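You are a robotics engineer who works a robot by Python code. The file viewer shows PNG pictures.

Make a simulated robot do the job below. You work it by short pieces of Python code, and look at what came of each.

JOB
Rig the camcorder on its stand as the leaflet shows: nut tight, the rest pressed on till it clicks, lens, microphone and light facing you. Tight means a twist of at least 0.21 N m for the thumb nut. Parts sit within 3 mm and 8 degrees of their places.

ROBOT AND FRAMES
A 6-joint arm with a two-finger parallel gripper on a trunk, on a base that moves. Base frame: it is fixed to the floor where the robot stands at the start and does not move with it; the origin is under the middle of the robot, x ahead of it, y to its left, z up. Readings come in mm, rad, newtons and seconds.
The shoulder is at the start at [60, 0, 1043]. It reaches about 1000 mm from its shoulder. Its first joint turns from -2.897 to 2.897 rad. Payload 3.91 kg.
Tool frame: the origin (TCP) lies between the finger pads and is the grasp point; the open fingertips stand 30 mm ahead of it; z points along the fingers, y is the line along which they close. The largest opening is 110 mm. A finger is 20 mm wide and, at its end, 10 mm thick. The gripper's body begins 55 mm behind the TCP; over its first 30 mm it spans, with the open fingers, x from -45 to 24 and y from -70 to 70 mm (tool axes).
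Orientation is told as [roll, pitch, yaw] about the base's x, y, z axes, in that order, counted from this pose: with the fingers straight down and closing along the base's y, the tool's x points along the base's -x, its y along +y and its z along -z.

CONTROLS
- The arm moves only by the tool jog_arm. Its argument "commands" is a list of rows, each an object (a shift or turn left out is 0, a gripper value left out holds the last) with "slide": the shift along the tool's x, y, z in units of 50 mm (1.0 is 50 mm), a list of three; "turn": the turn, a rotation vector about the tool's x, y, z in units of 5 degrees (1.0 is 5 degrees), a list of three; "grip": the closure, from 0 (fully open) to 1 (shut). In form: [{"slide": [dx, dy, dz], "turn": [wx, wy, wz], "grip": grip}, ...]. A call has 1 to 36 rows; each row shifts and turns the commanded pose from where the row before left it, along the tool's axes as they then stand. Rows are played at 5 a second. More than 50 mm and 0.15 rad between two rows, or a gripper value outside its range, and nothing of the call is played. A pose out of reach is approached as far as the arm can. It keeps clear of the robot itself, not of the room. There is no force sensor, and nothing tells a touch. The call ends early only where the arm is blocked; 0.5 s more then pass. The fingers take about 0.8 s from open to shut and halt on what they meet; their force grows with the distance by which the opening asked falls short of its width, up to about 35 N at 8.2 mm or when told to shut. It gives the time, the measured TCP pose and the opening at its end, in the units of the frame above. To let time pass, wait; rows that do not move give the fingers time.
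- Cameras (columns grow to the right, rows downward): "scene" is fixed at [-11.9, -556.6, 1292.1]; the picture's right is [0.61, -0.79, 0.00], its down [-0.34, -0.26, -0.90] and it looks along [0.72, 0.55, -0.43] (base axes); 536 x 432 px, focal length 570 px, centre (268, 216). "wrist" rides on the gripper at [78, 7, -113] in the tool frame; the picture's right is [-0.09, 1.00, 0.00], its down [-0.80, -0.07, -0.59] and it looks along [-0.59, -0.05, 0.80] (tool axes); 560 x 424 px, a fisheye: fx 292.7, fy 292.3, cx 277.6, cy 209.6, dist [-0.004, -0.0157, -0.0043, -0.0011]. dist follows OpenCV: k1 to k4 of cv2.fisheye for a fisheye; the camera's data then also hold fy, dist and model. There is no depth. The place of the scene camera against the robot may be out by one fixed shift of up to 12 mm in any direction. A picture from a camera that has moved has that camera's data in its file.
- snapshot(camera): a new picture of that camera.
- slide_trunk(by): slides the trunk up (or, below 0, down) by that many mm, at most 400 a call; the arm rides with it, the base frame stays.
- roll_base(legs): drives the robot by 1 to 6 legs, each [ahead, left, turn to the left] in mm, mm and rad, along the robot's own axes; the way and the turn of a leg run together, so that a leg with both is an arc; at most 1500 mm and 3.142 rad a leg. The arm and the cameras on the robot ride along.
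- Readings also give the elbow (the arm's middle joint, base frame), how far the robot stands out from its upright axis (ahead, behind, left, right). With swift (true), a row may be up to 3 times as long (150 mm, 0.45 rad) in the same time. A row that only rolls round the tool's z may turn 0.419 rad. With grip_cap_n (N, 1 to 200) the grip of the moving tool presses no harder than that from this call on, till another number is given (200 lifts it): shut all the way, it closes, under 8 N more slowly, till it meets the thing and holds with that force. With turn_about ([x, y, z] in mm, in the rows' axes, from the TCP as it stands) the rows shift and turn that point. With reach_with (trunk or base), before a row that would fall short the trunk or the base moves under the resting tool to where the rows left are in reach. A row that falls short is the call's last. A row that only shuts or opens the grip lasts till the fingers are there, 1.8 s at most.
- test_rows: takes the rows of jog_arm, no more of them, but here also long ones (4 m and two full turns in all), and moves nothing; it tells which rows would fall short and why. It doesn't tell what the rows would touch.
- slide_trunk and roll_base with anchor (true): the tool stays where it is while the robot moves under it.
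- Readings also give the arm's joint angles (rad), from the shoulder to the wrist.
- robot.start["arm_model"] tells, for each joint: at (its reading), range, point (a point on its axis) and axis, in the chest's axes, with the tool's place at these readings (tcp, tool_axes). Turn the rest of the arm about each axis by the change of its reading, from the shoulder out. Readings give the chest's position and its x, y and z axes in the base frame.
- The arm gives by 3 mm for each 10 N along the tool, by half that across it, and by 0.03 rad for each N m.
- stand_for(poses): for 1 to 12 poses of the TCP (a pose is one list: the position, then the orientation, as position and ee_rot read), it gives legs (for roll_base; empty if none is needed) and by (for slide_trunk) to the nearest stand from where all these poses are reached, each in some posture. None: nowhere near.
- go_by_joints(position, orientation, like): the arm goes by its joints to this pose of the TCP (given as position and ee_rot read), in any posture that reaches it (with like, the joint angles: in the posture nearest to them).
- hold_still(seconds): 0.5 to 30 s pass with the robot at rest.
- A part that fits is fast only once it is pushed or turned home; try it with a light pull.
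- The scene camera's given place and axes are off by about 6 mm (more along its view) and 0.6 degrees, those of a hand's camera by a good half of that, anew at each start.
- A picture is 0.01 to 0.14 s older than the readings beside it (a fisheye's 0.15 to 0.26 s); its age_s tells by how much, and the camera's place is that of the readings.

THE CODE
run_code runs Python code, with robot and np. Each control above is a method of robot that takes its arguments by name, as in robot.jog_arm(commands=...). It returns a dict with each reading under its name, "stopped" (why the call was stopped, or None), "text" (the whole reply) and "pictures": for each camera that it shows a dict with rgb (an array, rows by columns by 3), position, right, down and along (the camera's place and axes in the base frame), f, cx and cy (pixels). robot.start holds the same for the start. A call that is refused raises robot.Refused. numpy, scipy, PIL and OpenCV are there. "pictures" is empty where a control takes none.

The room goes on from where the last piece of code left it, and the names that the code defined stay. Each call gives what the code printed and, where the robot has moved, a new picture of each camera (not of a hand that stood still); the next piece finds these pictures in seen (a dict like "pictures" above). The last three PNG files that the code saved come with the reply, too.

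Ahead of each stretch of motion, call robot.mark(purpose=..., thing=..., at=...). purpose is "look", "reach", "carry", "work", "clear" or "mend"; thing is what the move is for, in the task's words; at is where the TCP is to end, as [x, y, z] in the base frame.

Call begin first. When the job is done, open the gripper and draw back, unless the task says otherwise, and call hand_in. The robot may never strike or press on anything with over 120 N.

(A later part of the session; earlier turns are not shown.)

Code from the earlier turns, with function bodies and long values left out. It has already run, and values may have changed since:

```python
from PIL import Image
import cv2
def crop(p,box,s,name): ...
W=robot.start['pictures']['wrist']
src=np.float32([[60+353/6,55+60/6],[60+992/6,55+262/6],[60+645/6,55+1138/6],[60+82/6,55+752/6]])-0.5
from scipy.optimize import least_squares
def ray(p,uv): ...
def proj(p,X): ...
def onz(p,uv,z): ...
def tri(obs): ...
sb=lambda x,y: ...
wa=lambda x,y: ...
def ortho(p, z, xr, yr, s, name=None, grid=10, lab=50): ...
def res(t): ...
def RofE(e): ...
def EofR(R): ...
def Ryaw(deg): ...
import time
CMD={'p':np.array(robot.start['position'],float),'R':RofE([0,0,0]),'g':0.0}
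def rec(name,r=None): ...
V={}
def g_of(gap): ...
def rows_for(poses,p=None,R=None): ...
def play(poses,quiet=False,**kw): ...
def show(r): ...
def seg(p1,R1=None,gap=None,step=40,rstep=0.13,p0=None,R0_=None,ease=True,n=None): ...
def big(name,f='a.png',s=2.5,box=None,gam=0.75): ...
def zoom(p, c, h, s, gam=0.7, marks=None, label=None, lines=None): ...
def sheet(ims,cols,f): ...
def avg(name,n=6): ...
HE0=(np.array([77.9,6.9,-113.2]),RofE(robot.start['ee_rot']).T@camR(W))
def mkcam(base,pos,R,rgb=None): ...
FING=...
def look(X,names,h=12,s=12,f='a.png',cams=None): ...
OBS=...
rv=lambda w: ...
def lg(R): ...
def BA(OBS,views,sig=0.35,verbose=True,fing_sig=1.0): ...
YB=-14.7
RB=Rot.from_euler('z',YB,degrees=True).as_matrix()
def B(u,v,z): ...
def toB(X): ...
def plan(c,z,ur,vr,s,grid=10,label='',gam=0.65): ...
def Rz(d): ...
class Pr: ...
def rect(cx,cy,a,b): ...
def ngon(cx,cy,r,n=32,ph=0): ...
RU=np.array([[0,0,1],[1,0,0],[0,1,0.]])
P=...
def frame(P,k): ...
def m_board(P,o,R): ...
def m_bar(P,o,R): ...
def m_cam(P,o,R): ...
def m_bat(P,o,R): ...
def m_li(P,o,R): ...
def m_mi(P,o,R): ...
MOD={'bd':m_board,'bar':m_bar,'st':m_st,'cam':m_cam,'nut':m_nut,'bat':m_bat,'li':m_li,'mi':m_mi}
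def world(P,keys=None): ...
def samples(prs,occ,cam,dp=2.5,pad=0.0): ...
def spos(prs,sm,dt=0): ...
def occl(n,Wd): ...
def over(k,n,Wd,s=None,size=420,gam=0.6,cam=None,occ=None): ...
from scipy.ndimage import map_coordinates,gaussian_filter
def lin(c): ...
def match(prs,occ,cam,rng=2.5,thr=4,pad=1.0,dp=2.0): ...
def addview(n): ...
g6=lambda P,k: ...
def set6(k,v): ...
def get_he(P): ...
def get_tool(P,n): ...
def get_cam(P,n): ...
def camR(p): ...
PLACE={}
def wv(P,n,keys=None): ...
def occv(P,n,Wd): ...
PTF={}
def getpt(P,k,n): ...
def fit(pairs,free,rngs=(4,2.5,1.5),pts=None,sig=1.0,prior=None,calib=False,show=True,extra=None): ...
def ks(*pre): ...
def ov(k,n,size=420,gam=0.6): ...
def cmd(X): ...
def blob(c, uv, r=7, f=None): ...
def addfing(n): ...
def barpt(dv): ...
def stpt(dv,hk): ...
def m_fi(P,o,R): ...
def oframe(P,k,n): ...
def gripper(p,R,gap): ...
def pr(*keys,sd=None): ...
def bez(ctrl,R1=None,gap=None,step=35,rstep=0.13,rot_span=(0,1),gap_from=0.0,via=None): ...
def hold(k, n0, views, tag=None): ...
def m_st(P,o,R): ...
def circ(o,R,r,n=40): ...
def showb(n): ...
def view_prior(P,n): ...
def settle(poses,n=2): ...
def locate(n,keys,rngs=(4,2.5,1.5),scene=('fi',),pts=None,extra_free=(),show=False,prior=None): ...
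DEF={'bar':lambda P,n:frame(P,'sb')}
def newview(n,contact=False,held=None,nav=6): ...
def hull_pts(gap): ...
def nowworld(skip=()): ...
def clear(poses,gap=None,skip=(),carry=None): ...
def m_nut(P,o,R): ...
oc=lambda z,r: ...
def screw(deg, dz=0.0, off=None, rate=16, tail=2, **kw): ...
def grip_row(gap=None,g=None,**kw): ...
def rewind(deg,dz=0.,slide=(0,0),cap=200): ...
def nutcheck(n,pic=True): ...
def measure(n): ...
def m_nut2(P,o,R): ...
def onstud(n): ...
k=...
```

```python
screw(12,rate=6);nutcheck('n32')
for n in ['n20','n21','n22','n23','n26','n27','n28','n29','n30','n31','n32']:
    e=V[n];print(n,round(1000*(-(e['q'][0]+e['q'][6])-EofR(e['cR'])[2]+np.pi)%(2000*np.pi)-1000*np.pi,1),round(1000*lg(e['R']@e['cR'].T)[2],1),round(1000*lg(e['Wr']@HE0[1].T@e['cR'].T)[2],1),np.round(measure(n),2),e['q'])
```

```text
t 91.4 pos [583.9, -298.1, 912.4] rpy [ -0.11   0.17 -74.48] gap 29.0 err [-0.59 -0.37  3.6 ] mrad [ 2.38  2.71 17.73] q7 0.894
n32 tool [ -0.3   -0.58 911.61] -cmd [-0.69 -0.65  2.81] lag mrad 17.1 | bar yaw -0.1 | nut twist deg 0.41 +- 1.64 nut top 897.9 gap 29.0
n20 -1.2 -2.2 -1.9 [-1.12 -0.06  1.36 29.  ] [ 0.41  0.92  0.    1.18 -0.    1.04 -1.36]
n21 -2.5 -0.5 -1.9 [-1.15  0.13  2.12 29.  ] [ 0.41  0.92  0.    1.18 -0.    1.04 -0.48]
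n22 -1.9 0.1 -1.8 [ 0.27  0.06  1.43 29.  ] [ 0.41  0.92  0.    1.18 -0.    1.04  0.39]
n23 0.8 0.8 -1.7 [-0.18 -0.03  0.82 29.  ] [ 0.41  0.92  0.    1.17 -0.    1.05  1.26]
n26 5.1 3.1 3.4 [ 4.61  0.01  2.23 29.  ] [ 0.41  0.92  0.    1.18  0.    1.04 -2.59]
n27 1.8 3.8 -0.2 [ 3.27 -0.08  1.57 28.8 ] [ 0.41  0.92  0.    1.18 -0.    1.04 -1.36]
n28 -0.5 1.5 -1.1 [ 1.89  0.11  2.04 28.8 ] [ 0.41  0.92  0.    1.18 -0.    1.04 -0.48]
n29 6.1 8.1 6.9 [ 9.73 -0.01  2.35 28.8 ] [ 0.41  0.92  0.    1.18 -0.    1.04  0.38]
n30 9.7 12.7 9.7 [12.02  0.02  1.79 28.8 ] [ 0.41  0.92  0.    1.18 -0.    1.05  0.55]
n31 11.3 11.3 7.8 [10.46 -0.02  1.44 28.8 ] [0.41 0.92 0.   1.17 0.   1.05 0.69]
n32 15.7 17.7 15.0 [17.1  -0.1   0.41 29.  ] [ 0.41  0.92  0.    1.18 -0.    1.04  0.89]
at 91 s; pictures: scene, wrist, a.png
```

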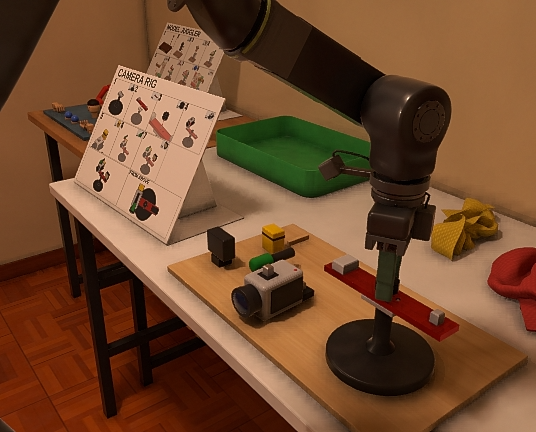

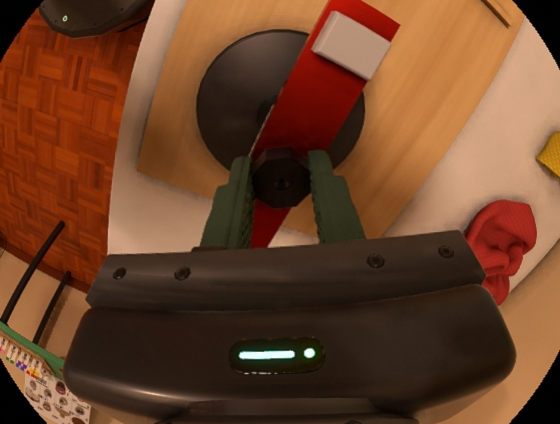

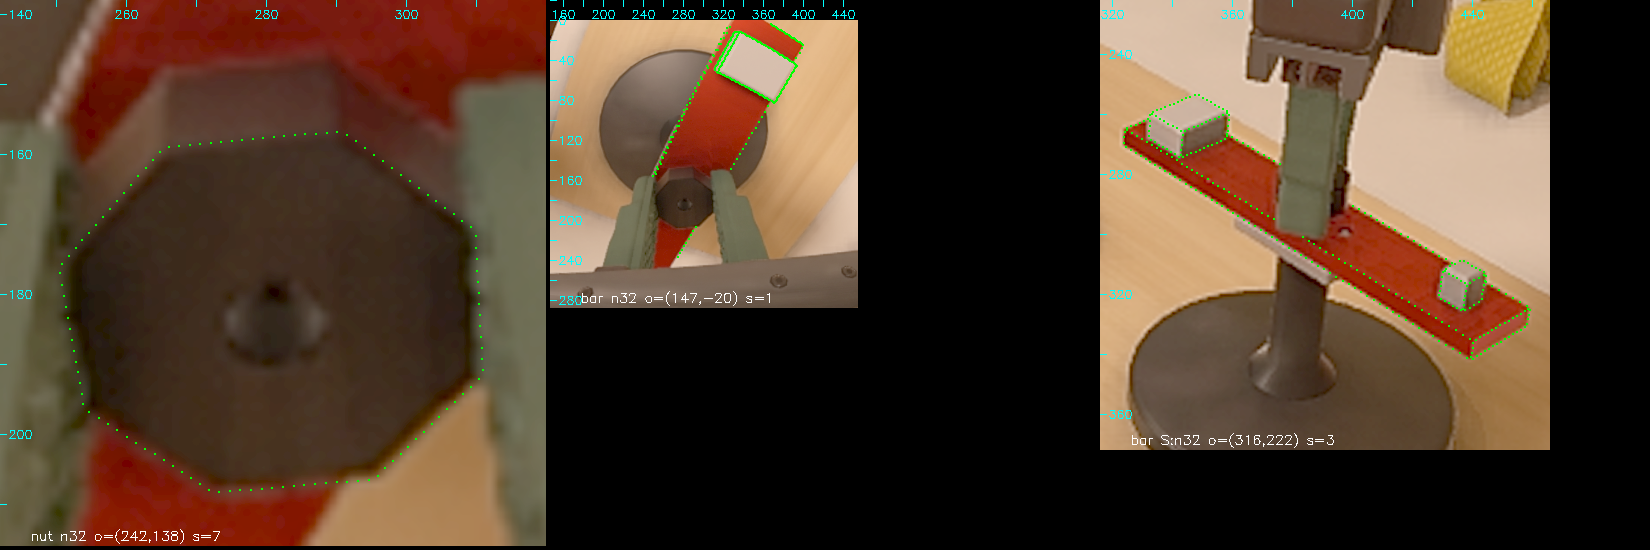

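```python
def spos(prs,sm,dt=0,eye=None):
    off=np.cumsum([0]+[len(p.V) for p in prs]);VV=np.concatenate([p.V for p in prs]);ki=sm[:,0].astype(int);k=off[ki]
    t=sm[:,3:4]+dt;A=VV[k+sm[:,1].astype(int)];Bq=VV[k+sm[:,2].astype(int)];X=A*(1-t)+Bq*t
    rad=np.array([getattr(p,'rad',0.) for p in prs])[ki]
    if eye is not None and rad.any():
        cen=np.array([p.V.mean(0) for p in prs])[ki];n=np.cross(Bq-A,X-eye);n/=np.linalg.norm(n,axis=1)[:,None]+1e-12
        n*=np.sign(((X-cen)*n).sum(1))[:,None];X=X+n*rad[:,None]
    return X
def rbox(cx,cy,a,b,z0,z1,r,o,R,w=1.,skip=()):
    p=Pr(rect(cx,cy,a-2*r,b-2*r),z0+r,z1-r,o,R,skip=('sil',)+tuple(skip),w=w);p.rad=r;return p
def samples(prs,occ,cam,dp=2.5,pad=0.0):
    eye=np.array(cam['position']);out=[]
    for k,pr_ in enumerate(prs):
        if pr_.w==0: continue
        for (i,j) in pr_.edges(eye):
            a,b=proj(cam,pr_.V[[i,j]]);n=max(1,min(60,int(np.linalg.norm(a-b)/dp)))
            for t in (np.arange(n)+.5)/n: out.append((k,i,j,t))
    if not out: return np.zeros((0,4)),np.zeros((0,3))
    out=np.array(out);X=spos(prs,out,0,eye);ok=np.ones(len(X),bool);ki=out[:,0].astype(int)
    for o in occ:
        own=np.array([q is o for q in prs])[ki];rd=getattr(o,'rad',0.)
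        N,D=o.faces();d=eye-X;num=D+0.75*rd+(0 if any(o is q for q in prs) else pad)-X@N.T;den=d@N.T
        with np.errstate(divide='ignore',invalid='ignore'):t=num/den
        t0=np.where(den<0,t,-np.inf).max(1);t1=np.where(den>0,t,np.inf).min(1)
        ok&=own|~((np.minimum(t1,1)-np.maximum(t0,0))*np.linalg.norm(d,axis=1)>1.0+(0 if any(o is q for q in prs) else 3*pad))
    uv=proj(cam,X);h,w=cam['rgb'].shape[:2]
    ok&=(uv[:,0]>3)&(uv[:,0]<w-4)&(uv[:,1]>3)&(uv[:,1]<h-4)&((X-eye)@cam['along']>0)
    if cam.get('model'): ok&=(np.hypot(uv[:,0]-cam['cx'],uv[:,1]-cam['cy'])<305)&~((uv[:,0]>85)&(uv[:,0]<490)&(uv[:,1]>250-(uv[:,0]-105)*0.062))
    return out[ok],X[ok]
import inspect
def match(prs,occ,cam,rng=2.5,thr=4,pad=1.0,dp=2.0):
    sm,X=samples(prs,occ,cam,dp=dp,pad=pad)
    if len(sm)==0: return None
    uv=proj(cam,X);t=proj(cam,spos(prs,sm,0.01,cam['position']))-uv;t/=np.linalg.norm(t,axis=1)[:,None]+1e-12;nn=np.c_[-t[:,1],t[:,0]]
    ss=np.arange(-rng-1,rng+1.01,0.25);I=lin(cam);prof=0
    for dt in (-0.7,0,0.7):
        q=uv[:,None]+nn[:,None]*ss[None,:,None]+t[:,None]*dt
        prof=prof+np.stack([map_coordinates(I[...,c],[q[...,1],q[...,0]],order=1,mode='nearest') for c in range(3)],-1)/3
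    d=(prof[:,4:]-prof[:,:-4]);y=d@np.array([.3,.59,.11]);g=np.sqrt(y**2+CHW[0]*((d-y[...,None])**2).sum(-1));s=ss[2:-2]
    pk=np.zeros_like(g,bool);pk[:,1:-1]=(g[:,1:-1]>=g[:,:-2])&(g[:,1:-1]>g[:,2:])
    sc=np.where(pk,g*np.exp(-0.5*(s/(0.7*rng))**2),0);i=sc.argmax(1).clip(1,len(s)-2);a=np.arange(len(g))
    gm,g0,gp=g[a,i-1],g[a,i],g[a,i+1];off=s[i]+0.25*np.clip(0.5*(gm-gp)/(gm-2*g0+gp-1e-9),-1,1)
    ok=(sc.max(1)>0)&(g0>thr)
    w=np.array([prs[int(k)].w for k in sm[:,0]])*np.clip(g0/20,0.2,1)
    return sm[ok],(uv+nn*off[:,None])[ok],nn[ok],w[ok]
CHW=[0.15]
def fit(pairs,free,rngs=(4,2.5,1.5),pts=None,sig=1.0,prior=None,calib=False,show=True,extra=None):
    views=sorted({n for k,n in pairs}|{n for k in (pts or {}) for n in pts[k]})
    wviews=sorted({n[2:] if n.startswith('S:') else n for n in views}-{'S'})
    for n in wviews: addview(n)
    free=list(dict.fromkeys(free));P0=dict(P);prior=prior or {}
    class Spy(dict):
        def __getitem__(s,k): s.used.add(k);return dict.__getitem__(s,k)
        def get(s,k,d=None): s.used.add(k);return dict.get(s,k,d)
    for rng in rngs:
        T=[]
        for n in views:
            Wd=wv(P,n);cam=get_cam(P,n);occ=occv(P,n,Wd)
            for k,m in pairs:
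                if m==n:
                    q=match(Wd[k],occ,cam,rng)
                    if q is not None and len(q[0]):
                        def f(Q,k=k,n=n,q=q):
                            sm,uv,nn,w=q;c=get_cam(Q,n)
                            d=((proj(c,spos(MOD[k](Q,*oframe(Q,k,n)),sm,0,c['position']))-uv)*nn).sum(1)
                            return np.sign(d)*np.sqrt(np.log1p(d*d*2))*w/sig/max(1,np.sqrt(len(d)/60))
                        T.append(f)
        for k in (pts or {}):
            for n,uv in pts[k].items(): T.append(lambda Q,k=k,n=n,uv=uv:(proj(get_cam(Q,n),getpt(Q,k,n))-uv)/0.25)
        for n in wviews: T.append(lambda Q,n=n:view_prior(Q,n))
        if calib:
            T.append(lambda Q:np.r_[g6(Q,'he')/[3,3,3,6,6,6],g6(Q,'sc')/[8,8,8,10,10,10],g6(Q,'co')/3,Q['fg_y'],Q['fg_z']])
            T.append(lambda Q:np.concatenate([(proj(mkcam(W,*get_he(Q)),np.array(X)+[0,np.sign(X[1])*Q['fg_y'],Q['fg_z']])-uv)/0.8 for X,uv in FING]))
        for k in free: T.append(lambda Q,k=k:np.array([(Q[k]-prior[k][0])/prior[k][1] if k in prior else (Q[k]-P0[k])/10]))
        if extra: T.append(extra)
        dep=[]
        for f in T:
            s=Spy(P);s.used=set();f(s);dep.append([i for i,k in enumerate(free) if k in s.used])
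        T=[(f,d) for f,d in zip(T,dep) if d]
        def mk(x): Q=dict(P);Q.update(zip(free,x));return Q
        def cost(x): Q=mk(x);return sum((f(Q)**2).sum() for f,d in T)
        x=np.array([P[k] for k in free],float)
        for it in range(6):
            Q=mk(x);H=np.zeros((len(x),len(x)));g=np.zeros(len(x));c0=0
            for f,d in T:
                r0=f(Q);J=[];c0+=(r0**2).sum()
                for i in d: Q[free[i]]=x[i]+1e-3;J.append((f(Q)-r0)/1e-3);Q[free[i]]=x[i]
                J=np.array(J);H[np.ix_(d,d)]+=J@J.T;g[d]+=J@r0
            dx=-np.linalg.solve(H,g)
            for a in (1,.5,.2,0):
                if cost(x+a*dx)<=c0: break
            x=x+a*dx
            if np.abs(a*dx).max()<0.02: break
        P.update(zip(free,map(float,x)))
    sd=np.sqrt(np.diag(np.linalg.inv(H)))
    if show: print(' '.join(f'{k}={P[k]:.2f}({s:.2f})' for k,s in zip(free,sd)))
    return dict(zip(free,sd))
P.update(cam_r=4.,cam_a=80,cam_b=48,cam_h=62,lcd_t=2.,lcd_a=60.,lcd_u=2.,lcd_z0=-54.,lcd_z1=-8.,bp_a=10.,bp_u=56.,sf_e=70.,sf_h=10.,red_u=32.,red_v=-16.,sh_v=0.,mp_r=1.)
def m_cam(P,o,R):
    h=P['cam_h'];a=P['cam_a']
    return [rbox(0,0,a,P['cam_b'],-h,0,P['cam_r'],o,R,w=0.7),Pr(rect(P['sh_u'],P['sh_v'],P['sh_a'],P['sh_a']),0,P['sh_h'],o,R,skip=('sil',)),rbox(P['sh_u'],P['sh_v'],P['mp_a'],P['mp_a'],P['sh_h']-1,P['sh_h']+P['mp_h'],1.,o,R,w=0.6,skip=('bot',)),
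    Pr(rect((a/2-3+P['sf_e'])/2,0,P['sf_e']-a/2+3,P['sf_b']),-h,-h+P['sf_h'],o,R,skip=('sil',),w=0.7),rbox(P['bp_u'],0,P['bp_a'],P['bp_b'],-h+P['sf_h']-1,-h+P['sf_h']+P['bp_h'],1.,o,R,w=0.6,skip=('bot',)),
    Pr(ngon(0,P['ln_z'],P['ln_r']),-a/2-P['ln_l'],-a/2,o,R@RU,True,skip=('sil','top'),w=0.3),
    Pr(rect(P['lcd_u'],-P['cam_b']/2-P['lcd_t']/2,P['lcd_a'],P['lcd_t']),P['lcd_z0'],P['lcd_z1'],o,R,skip=('sil',),w=0.7)]
MOD['cam']=m_cam
def campt(P,n):
    o,R=oframe(P,'cam',n);return o+R@np.array([P['red_u'],P['red_v'],0.3])
PTF['red']=campt
cv=['S','a1','a2','a3','n3','n6','n7','n11','n14','n28']
fit([('cam',n) for n in cv],ks('cam','sh','lcd','ln','red')+['mp_a','mp_h','sf_e','sf_b','sf_h','bp_u','bp_a','bp_b','bp_h'],pts={'red':OBS['red']},rngs=(3,2,1.5))
sheet([ov('cam',n,size=560) for n in ('S','a2','a3','n6','n7','n14')],3,'a.png')
```

```text
cam_u=-39.20(0.20) cam_v=187.75(0.19) cam_z=832.58(0.20) cam_yaw=3.33(0.26) cam_a=84.09(0.60) cam_b=51.85(0.64) cam_h=62.14(0.73) sh_u=-12.11(0.24) sh_a=23.58(0.28) sh_h=1.51(0.49) ln_r=22.47(0.65) ln_z=-28.11(1.03) ln_l=24.24(0.76) cam_r=6.56(0.89) lcd_t=0.21(0.69) lcd_a=66.08(0.67) lcd_u=2.96(0.37) lcd_z0=-57.73(0.90) lcd_z1=-4.25(0.48) red_u=29.84(0.26) red_v=-16.04(0.26) sh_v=0.07(0.26) mp_a=12.41(0.64) mp_h=13.84(0.84) sf_e=69.27(0.40) sf_b=42.04(1.01) sf_h=11.58(1.05) bp_u=57.12(0.46) bp_a=9.27(0.98) bp_b=19.43(2.83) bp_h=11.93(1.67)
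at 91 s; pictures: a.png
```

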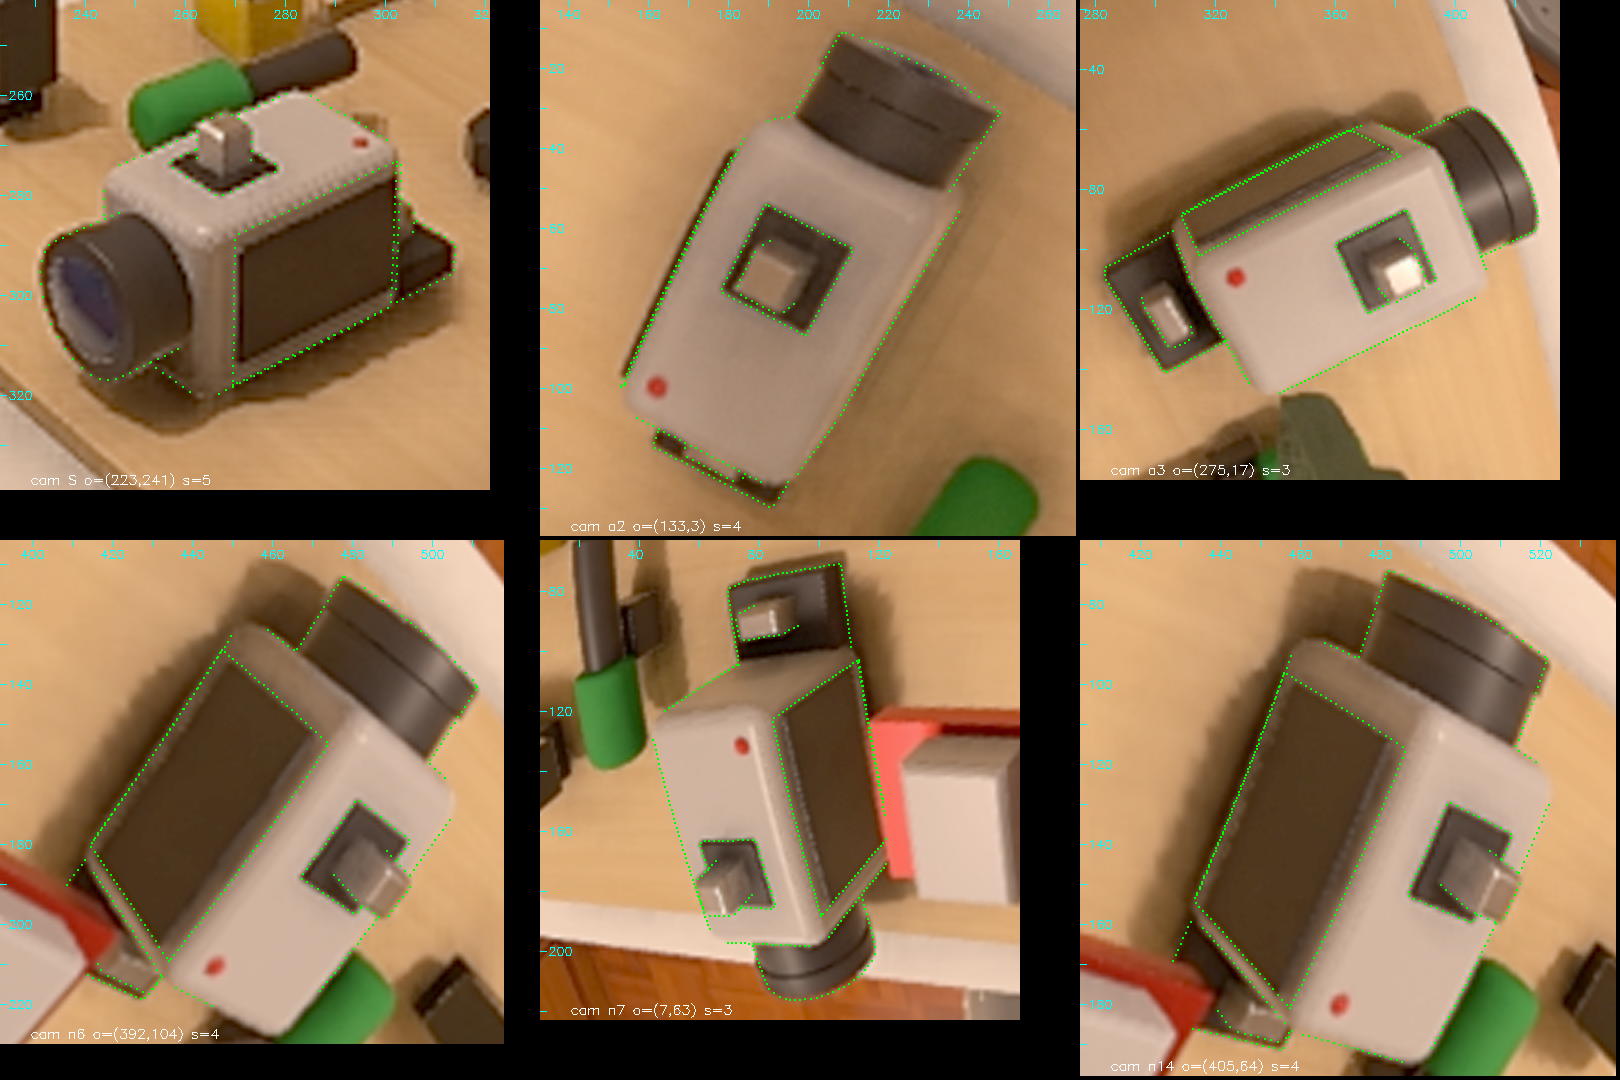

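```python
P.update(lcd_t=2.5,lcd_z0=-53.,lcd_z1=-10.,lcd_a=62.,lcd_u=3.)
fit([('cam',n) for n in cv],ks('cam','sh','lcd','red'),pts={'red':OBS['red']},rngs=(1.5,1.2))
cs=get_cam(P,'S');cw=get_cam(P,'start');c1=get_cam(P,'a1');c2=get_cam(P,'a2')
BR,e=tri([(cs,src[2]),(cw,(250+92/5-.5,170+182/5-.5)),(c1,(560-573/2.5-.5,424-629/2.5-.5))]);print(BR,e)
BL,e=tri([(cs,src[3]),(cw,(250+1152/5-.5,170+262/5-.5)),(c1,(560-122/2.5-.5,424-510/2.5-.5))]);print(BL,e)
def lres(x):
    o=x[:3];ex=np.array([np.sin(x[3]),-np.cos(x[3]),0]);up=np.array([np.cos(x[3])*np.cos(x[4]),np.sin(x[3])*np.cos(x[4]),np.sin(x[4])])
    C=[o-ex*x[5]+up*x[6],o+up*x[6],o,o-ex*x[5]]
    return np.r_[(proj(cs,np.array(C))-src).ravel(),proj(cw,C[2])-(250+92/5-.5,170+182/5-.5),proj(cw,C[3])-(250+1152/5-.5,170+262/5-.5),proj(c1,C[2])-(560-573/2.5-.5,424-629/2.5-.5)]
s=least_squares(lres,np.r_[BR,-0.2,1.0,380,300]);x=s.x;print(x,s.fun)
ex=np.array([np.sin(x[3]),-np.cos(x[3]),0]);up=np.array([np.cos(x[3])*np.cos(x[4]),np.sin(x[3])*np.cos(x[4]),np.sin(x[4])]);LO=x[:3]
def leaf(c,ar,br,s):
    A,Bq=np.meshgrid(np.arange(ar[0],ar[1],1/s),np.arange(br[1],br[0],-1/s))
    uv=proj(c,LO+A[...,None]*ex+Bq[...,None]*up).astype(np.float32)
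    return cv2.remap(c['rgb'],uv[...,0],uv[...,1],cv2.INTER_CUBIC)
Sav=np.mean([V[n]['S']['rgb'].astype(float) for n in ('b2','b3','n3','n6','n7','n8','n9','n10','n11')],0).round().astype(np.uint8)
csa=dict(cs,rgb=Sav)
sheet([leaf(c,(-170,-40),(0,100),6) for c in (cw,csa,c1,c2)],2,'a.png')
Image.fromarray(leaf(csa,(-x[5],0),(0,x[6]),4)).save('b.png')
Image.fromarray(leaf(c1,(-x[5],-x[5]+160),(0,220),5)).save('c.png')
```

```text
cam_u=-39.19(0.14) cam_v=187.74(0.18) cam_z=832.59(0.19) cam_yaw=3.48(0.25) cam_a=84.13(0.49) cam_b=51.82(0.61) cam_h=62.27(0.44) sh_u=-12.12(0.20) sh_a=23.59(0.26) sh_h=1.50(0.42) cam_r=6.61(0.78) lcd_t=3.20(0.61) lcd_a=64.20(0.67) lcd_u=3.20(0.35) lcd_z0=-53.74(0.86) lcd_z1=-11.06(0.59) red_u=29.78(0.23) red_v=-16.11(0.25) sh_v=0.11(0.25)
[638.31 187.31 762.7 ] [array([-0.3, -0. ]), array([0.4, 0. ]), array([-0.7,  0.1])]
[708.6  589.97 771.42] [array([-0.5,  0.2]), array([-0.2,  0.4]), array([-0. ,  0.2])]
[637.29 187.13 764.25  -0.19   1.05 419.46 300.23] [-0.12  0.22  0.1  -0.17 -0.65 -0.52  0.22  1.24  0.2   0.09  0.49  0.5  -0.59 -0.03]
at 91 s; pictures: a.png, b.png, c.png
```

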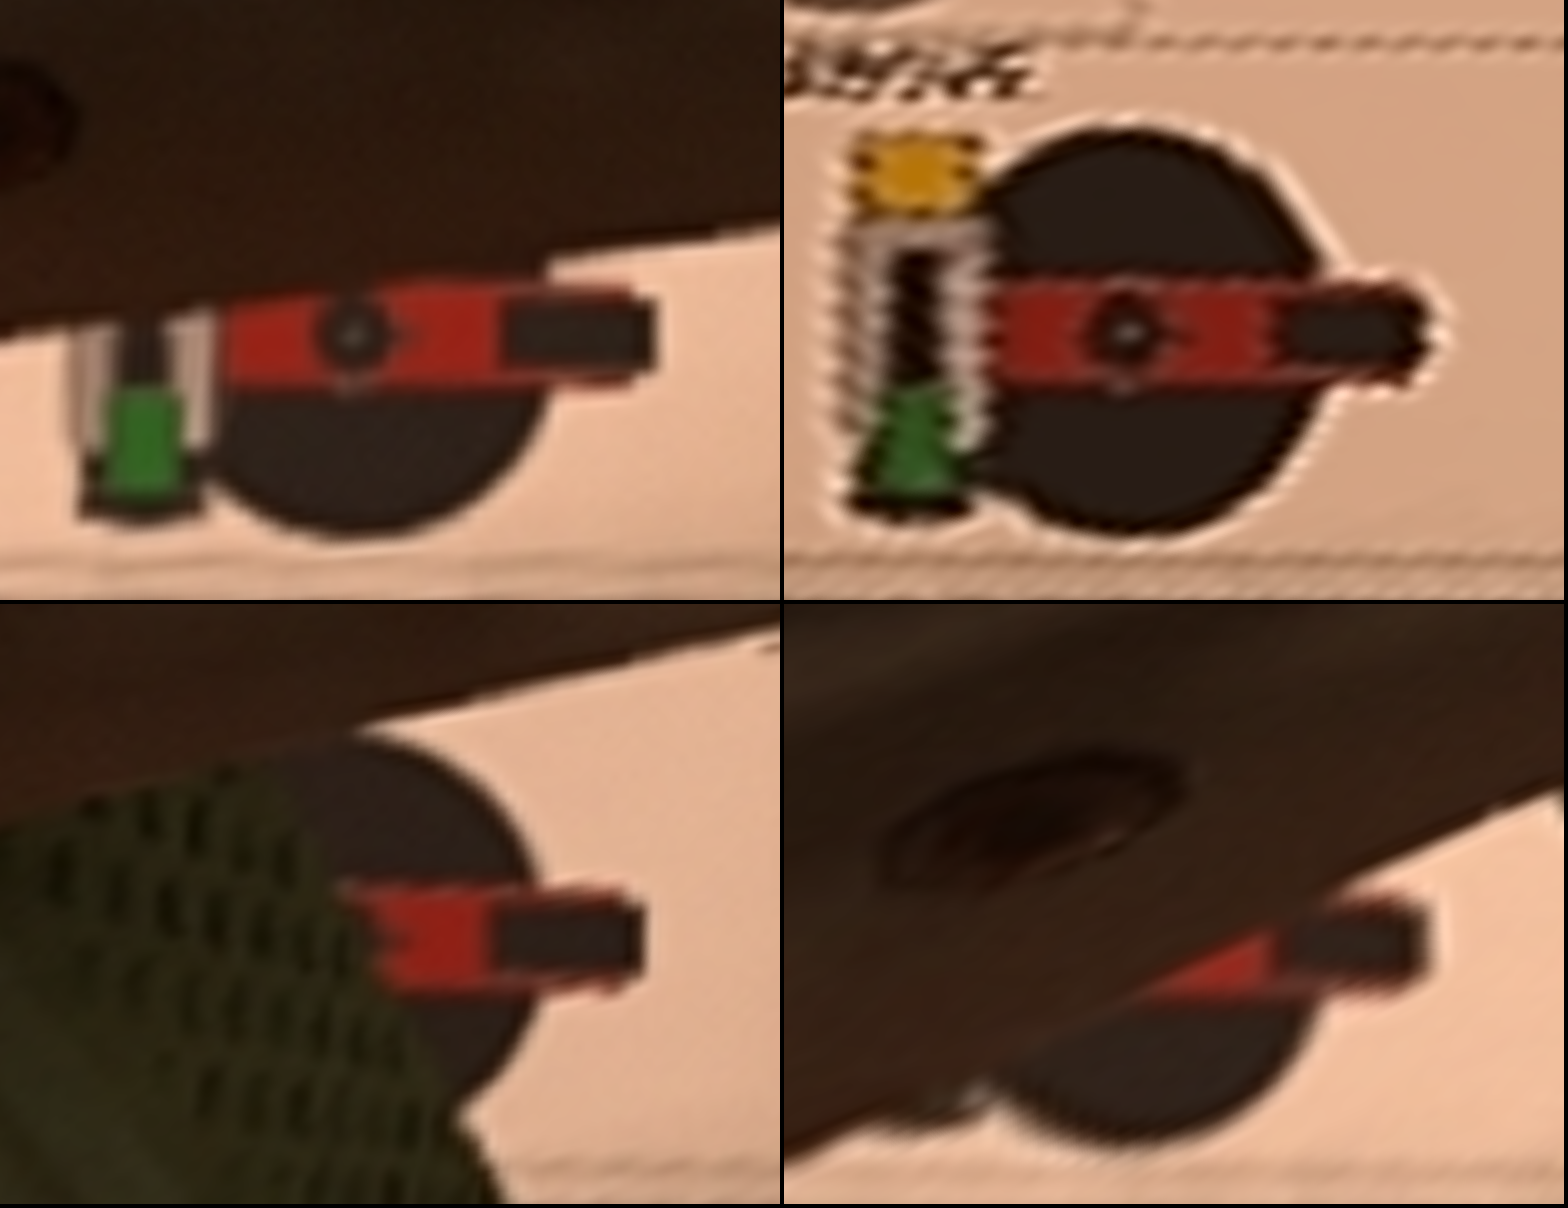

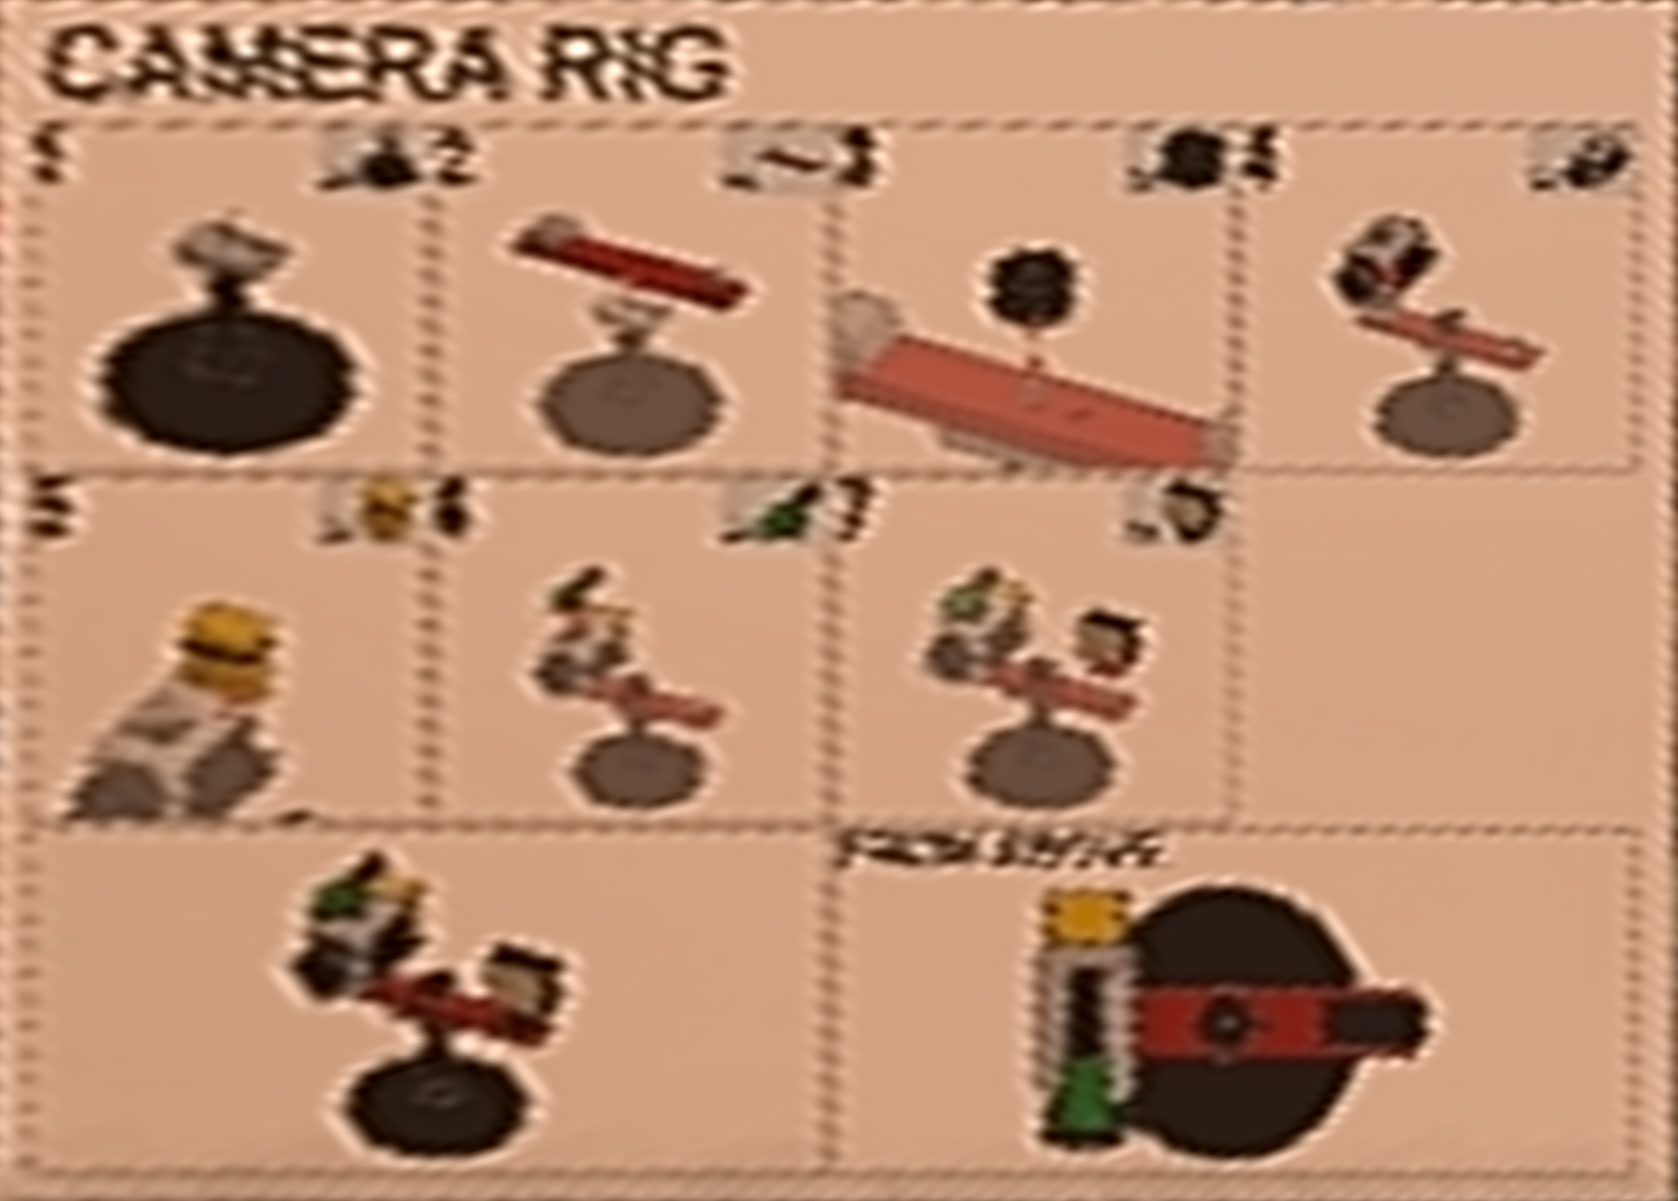

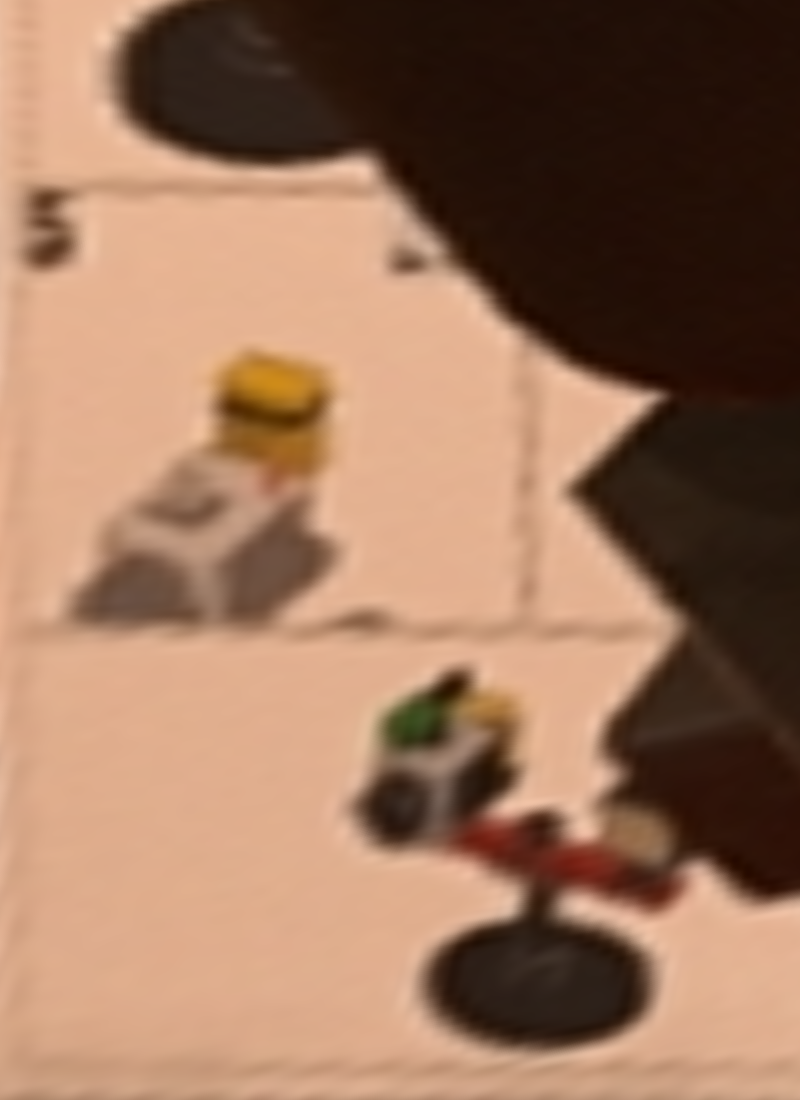

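```python
P.update(sn_z=898.3,sn_yaw=np.degrees(lg(RB.T@oframe(P,'nut','n32')[1])[2])%45,nut_h=14.)
DEF['nut']=lambda P,n:frame(P,'sn')
CO=RB@np.array([-1.1,-0.6,0.7])
robot.mark(purpose='clear',thing='thumb nut',at=B(0,0,950).tolist())
p0=CMD['p']+[0,0,3];R_=Rz(0.8)@CMD['R']
r=play([(p0,R_,None),(p0,R_,g_of(44))],grip_cap_n=200)
o,R=frame(P,'cam');G=o+R@[0,-1.5,0];YC=YB+P['cam_yaw']
path=bez([p0+[0,0,70],cmd(np.r_[G[:2],1010]),cmd(np.r_[G[:2],905])],R1=Ryaw(YC),gap=73,step=42,rot_span=(0.2,0.9),gap_from=0.3)
clear(path);print(len(path),[toB(q[0]).round().tolist() for q in path])
robot.mark(purpose='reach',thing='camcorder',at=np.r_[G[:2],822].tolist())
r=play(settle(path))
newview('c1')
locate('c1',['cam','bd','st','bar','li','mi'],scene=('fi',))
big('c1',box=(0,0,560,280),gam=0.6)
sheet([ov('cam','c1',size=800),ov('nut','S:c1',size=500,gam=.5)],2,'b.png')
```

```text
t 92.1 pos [584.4, -297.5, 913.3] rpy [ -0.11   0.17 -74.6 ] gap 44.0 err [-0.09  0.23  1.5 ] mrad [2.36 2.72 1.76] q7 0.894
clearance {'bd': (105.2, 15), 'bar': (5.5, 1), 'st': (16.0, 1), 'cam': (29.7, 15), 'nut': (5.4, 2), 'bat': (86.5, 15), 'li': (83.4, 15), 'mi': (67.1, 15)}
15 [[0.0, 1.0, 920.0], [-1.0, 5.0, 931.0], [-3.0, 14.0, 943.0], [-5.0, 28.0, 954.0], [-9.0, 46.0, 963.0], [-13.0, 66.0, 970.0], [-18.0, 87.0, 973.0], [-22.0, 110.0, 974.0], [-27.0, 131.0, 970.0], [-31.0, 151.0, 963.0], [-34.0, 167.0, 952.0], [-36.0, 178.0, 938.0], [-37.0, 184.0, 924.0], [-38.0, 186.0, 912.0], [-38.0, 187.0, 904.0]]
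t 96.4 pos [594.1, -107.0, 905.9] rpy [ -0.06   0.   -10.94] gap 73.2 err [-0.66  0.33  1.6 ] mrad [-0.98  0.19  4.83] q7 0.115
c1 tool(B) [-39.57 187.3  905.37] minus cmd [-1.57  0.45  1.07] mrad [-0.58  0.77  4.28]
at 96 s; pictures: scene, wrist, a.png, b.png
```

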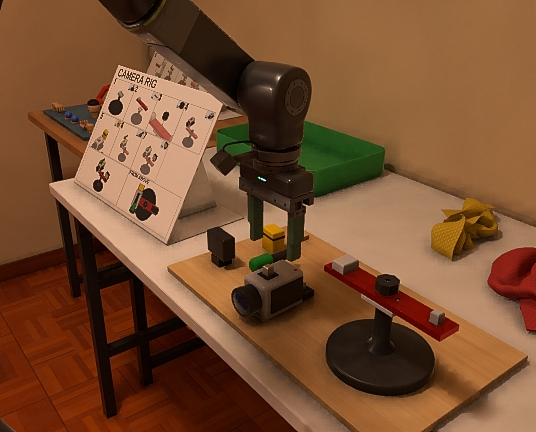

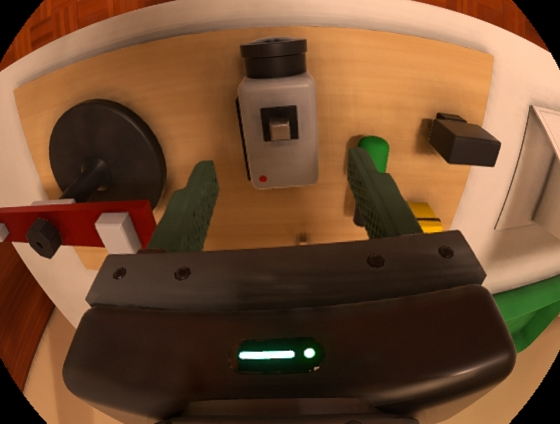

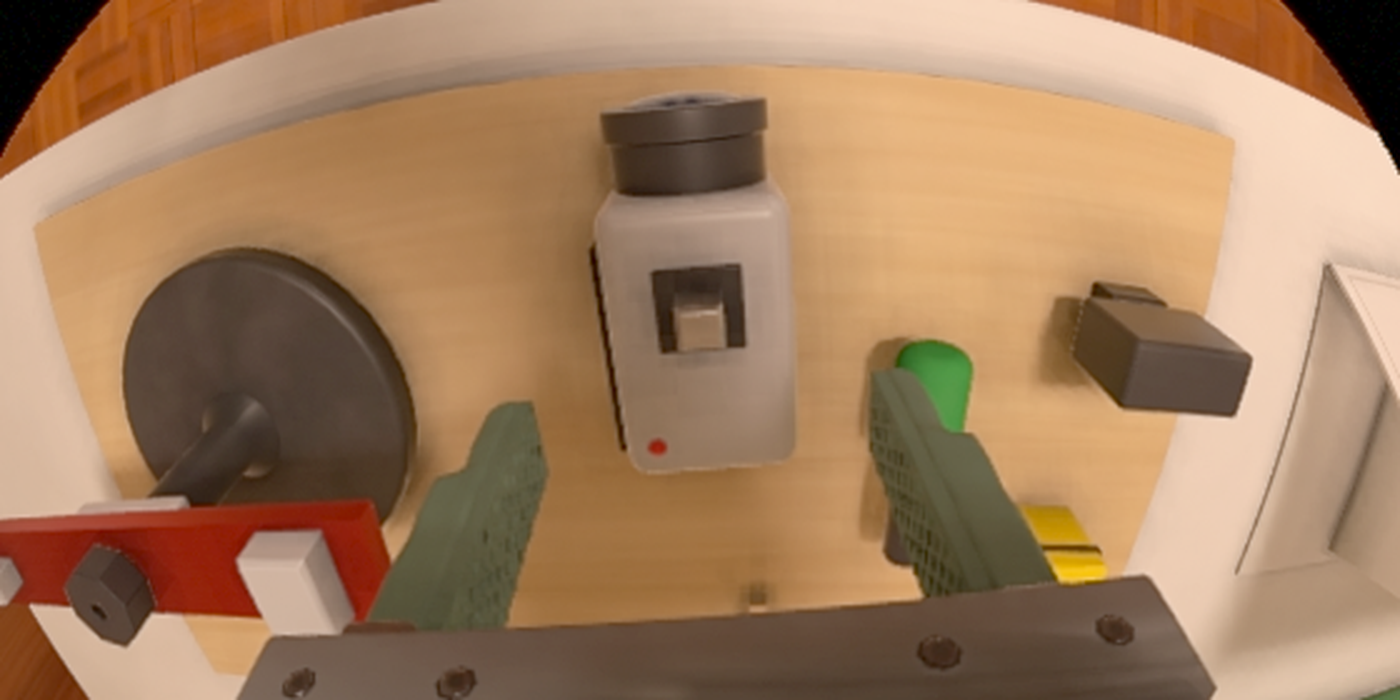

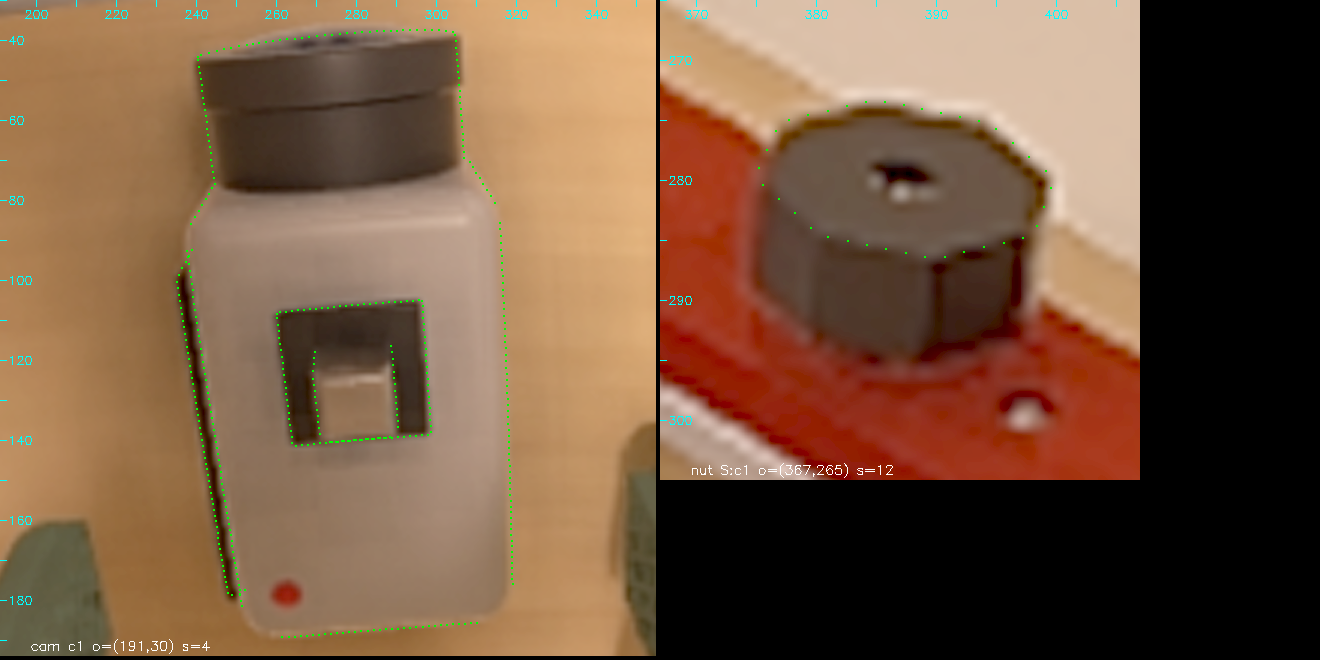

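```python
def redblob(c,uv,r=8):
    I=c['rgb'].astype(float);x0,y0=np.round(uv).astype(int)
    yy,xx=np.mgrid[y0-r:y0+r+1,x0-r:x0+r+1];p=I[yy,xx];m=p[...,1];bg=np.median(m);w=np.clip((bg-m)/bg-0.15,0,0.4)*(p[...,0]>1.6*p[...,1])
    return np.array([(w*xx).sum(),(w*yy).sum()])/w.sum()
for n in ('c1','n3','n6','n7','n11','n14','n28','n29'):
    c=get_cam(P,n);q=proj(c,getpt(P,'red',n));b=redblob(c,q,7 if n=='c1' else 5);print(n,b-q);OBS['red'][n]=tuple(b)
P.update(bar_r=0.7,blk_r=1.0)
def m_bar(P,o,R): return [rbox(0,0,P['bar_w'],P['bar_l'],-P['bar_t'],0,P['bar_r'],o,R),rbox(0,P['blk_v'],P['blk_a'],P['blk_b'],-1,P['blk_h'],P['blk_r'],o,R,skip=('bot',)),rbox(0,P['lp_v'],P['lp_a'],P['lp_b'],-1,P['lp_h'],P['blk_r'],o,R,skip=('bot',))]
MOD['bar']=m_bar
nv=['n3','n6','n7','n9','n10','n11','n14','n15','n16','n17','n28','n29','c1']
for n in nv: PLACE['bar',n]=DEF['bar']
P.update(bar_w=36,bar_t=9.5,blk_a=30,blk_b=22,blk_h=14,lp_a=12,lp_b=12,lp_h=14)
pairs2=[('bd',n) for n in ['S','start','a1','a2','a3','a4','a5','a6','a7','b1','b2','b5','n1']+nv]+[('bar',n) for n in ['S','a1','a2','a3','a4','a5','a6','b2','S:b2','b5','S:c1']+nv]+[('st',n) for n in ['S','a1','a2','a4','a5','a7','b1','b2','S:b2','b5','n1']+nv]+[('cam',n) for n in ['S','a1','a2','a3','n1','n3','n6','n7','n11','n14','n28','n29','c1']]+[('li',n) for n in ('S','a1','a2','c1','n6','n14','n28')]+[('fi',n) for n in ['start','a4','a5','c1','n1','S:a1s','S:a2s','S:a3s','S:a4s','S:a5s','S:b2','S:a7','S:n1']+['S:'+m for m in nv]]
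allv=sorted({n.replace('S:','') for k,n in pairs2}-{'S'})
free2=ks('he','sc','co','fg','fi','lag','hbar',*['v'+n for n in allv],'bd','bar','blk','lp','st','pl','base','col','stud','sb','cam','sh','red','li','lf')+['pin_h','zb','mp_a','mp_h','sf_e','sf_b','sf_h','bp_u','bp_a','bp_b','bp_h','lcd_t']
OB2={k:v for k,v in OBS.items() if k!='nut'}
t0=time.time()
sd=fit(pairs2,free2,rngs=(2,1.5),pts=OB2,calib=True,show=False,prior={k:(0,3) for k in ks('lag')});print(time.time()-t0)
pr(*ks('he','sc','co','fg','fi','bar','st','pl','stud','pin','blk','lp','sb','cam','sh','red','li','lf','mp','sf','bp','lcd'),'zb',sd=sd)
p,R=get_tool(P,'c1');print(toB(p),(p-V['c1']['cp'])@RB,1000*lg(R@V['c1']['cR'].T)@RB)
```

```text
c1 [-0.23 -0.14]
n3 [ 0.12 -0.39]
n6 [-0.39  0.1 ]
n7 [-0.09 -0.45]
n11 [-0.34 -0.64]
n14 [-0.02  0.22]
n28 [-0.09 -0.19]
n29 [0.09 0.52]
32.16344332695007
bar_u=123.92(0.19) bar_v=34.65(0.19) bar_z=779.66(0.94) bar_yaw=0.06(0.08) bar_w=35.83(0.14) bar_l=200.07(0.27) bar_t=8.37(0.29) blk_v=76.15(0.11) blk_a=29.81(0.16) blk_b=21.85(0.11) blk_h=12.60(0.23) lp_v=-79.97(0.11) lp_a=11.93(0.11) lp_b=11.84(0.11) lp_h=13.68(0.26) st_u=-0.35(0.14) st_v=-0.56(0.16) st_yaw=-0.17(0.12) pl_z=869.71(0.94) pl_a=35.96(0.16) pl_b=55.70(0.23) pl_t=5.46(0.34) cam_u=-38.90(0.21) cam_v=187.67(0.22) cam_z=832.77(0.92) cam_yaw=3.45(0.19) cam_a=84.06(0.47) cam_b=52.14(0.39) cam_h=61.90(0.53) sh_u=-12.04(0.18) sh_a=23.52(0.20) sh_h=1.61(0.39) mp_a=12.22(0.51) mp_h=13.72(0.77) sf_u=55.02 sf_a=29.99 sf_b=42.52(0.55) sf_h=11.46(0.80) bp_u=57.15(0.38) bp_a=9.50(0.87) bp_b=18.58(2.13) bp_h=12.64(1.34) li_u=-31.05(0.28) li_v=350.11(0.35) li_z=829.73(0.98) li_yaw=-0.84(0.29) li_a=24.02(0.23) li_b=54.20(0.33) li_h=40.93(0.46) lf_a=26.91(0.59) lf_b=26.33(0.79) lf_h=17.34(0.54) lf_u=-0.12(0.31) he_x=0.13(0.14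) he_y=-1.08(0.10) he_z=0.29(0.91) he_a=-0.41(0.40) he_b=-3.28(0.64) he_c=8.88(0.75) sc_x=3.57(0.77) sc_y=-4.55(0.71) sc_z=-3.84(1.22) sc_a=-10.99(0.69) sc_b=-1.34(0.99) sc_c=7.91(0.93) co_x=-1.20(0.23) co_y=-0.82(0.23) co_z=0.66(0.23) co_a=0.36(0.74) co_b=2.88(0.74) co_c=-1.49(0.74) fg_y=0.80(0.05) fg_z=-0.09(0.90) fi_w=19.37(0.13) fi_t=10.34(0.08) stud_h=21.96(0.25) pin_h=9.28(0.27) stud_r=2.88(0.17) pin_r=3.00 sb_u=-0.44(0.14) sb_v=-0.35(0.15) sb_yaw=-0.03(0.05) sb_z=879.71(0.93) cam_r=6.69(0.64) lcd_t=2.79(0.25) lcd_a=64.20 lcd_u=3.20 lcd_z0=-53.74 lcd_z1=-11.06 sf_e=69.36(0.29) red_u=29.99(0.15) red_v=-16.05(0.18) sh_v=0.12(0.20) mp_r=1.00 bar_r=-0.29(0.34) blk_r=-0.29(0.23) zb=770.21(0.93)
[-39.01 187.39 905.4 ] [-1.02  0.54  1.1 ] [0.42 1.1  2.93]
at 96 s; pictures: none, as the robot has not moved
```

```python
P.update(bar_r=0.0,blk_r=0.0,blk_h=12.9)
CO=RB@np.array([-1.1,0.3,1.0])
o,R=frame(P,'cam');G=o+R@[0,-1.4,0]
path=seg(cmd(np.r_[G[:2],822]),Ryaw(YB+P['cam_yaw']-0.1),step=30)
clear(path)
r=play(path+[(path[-1][0],path[-1][1],None),(path[-1][0],path[-1][1],1.0)])
newview('c2')
locate('c2',['bd','st','li','mi','bar'],scene=('fi',))
sheet([ov('cam','c2',size=800),ov('cam','S:c2',size=800)],2,'b.png')
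```

```text
clearance {'bd': (21.8, 4), 'bar': (17.3, 4), 'st': (64.0, 4), 'cam': (8.7, 3), 'nut': (96.9, 4), 'bat': (61.8, 4), 'li': (63.5, 3), 'mi': (15.1, 4)}
t 98.6 pos [593.4, -109.0, 820.9] rpy [ -0.06   0.06 -11.29] gap 54.8 err [-1.42 -0.76 -0.1 ] mrad [-0.78  1.18  1.11] q7 0.12
c2 tool(B) [-38.84 185.15 822.42] minus cmd [-1.13 -0.83  1.42] mrad [-1.36  2.14 -0.52]
at 99 s; pictures: scene, wrist, b.png
```

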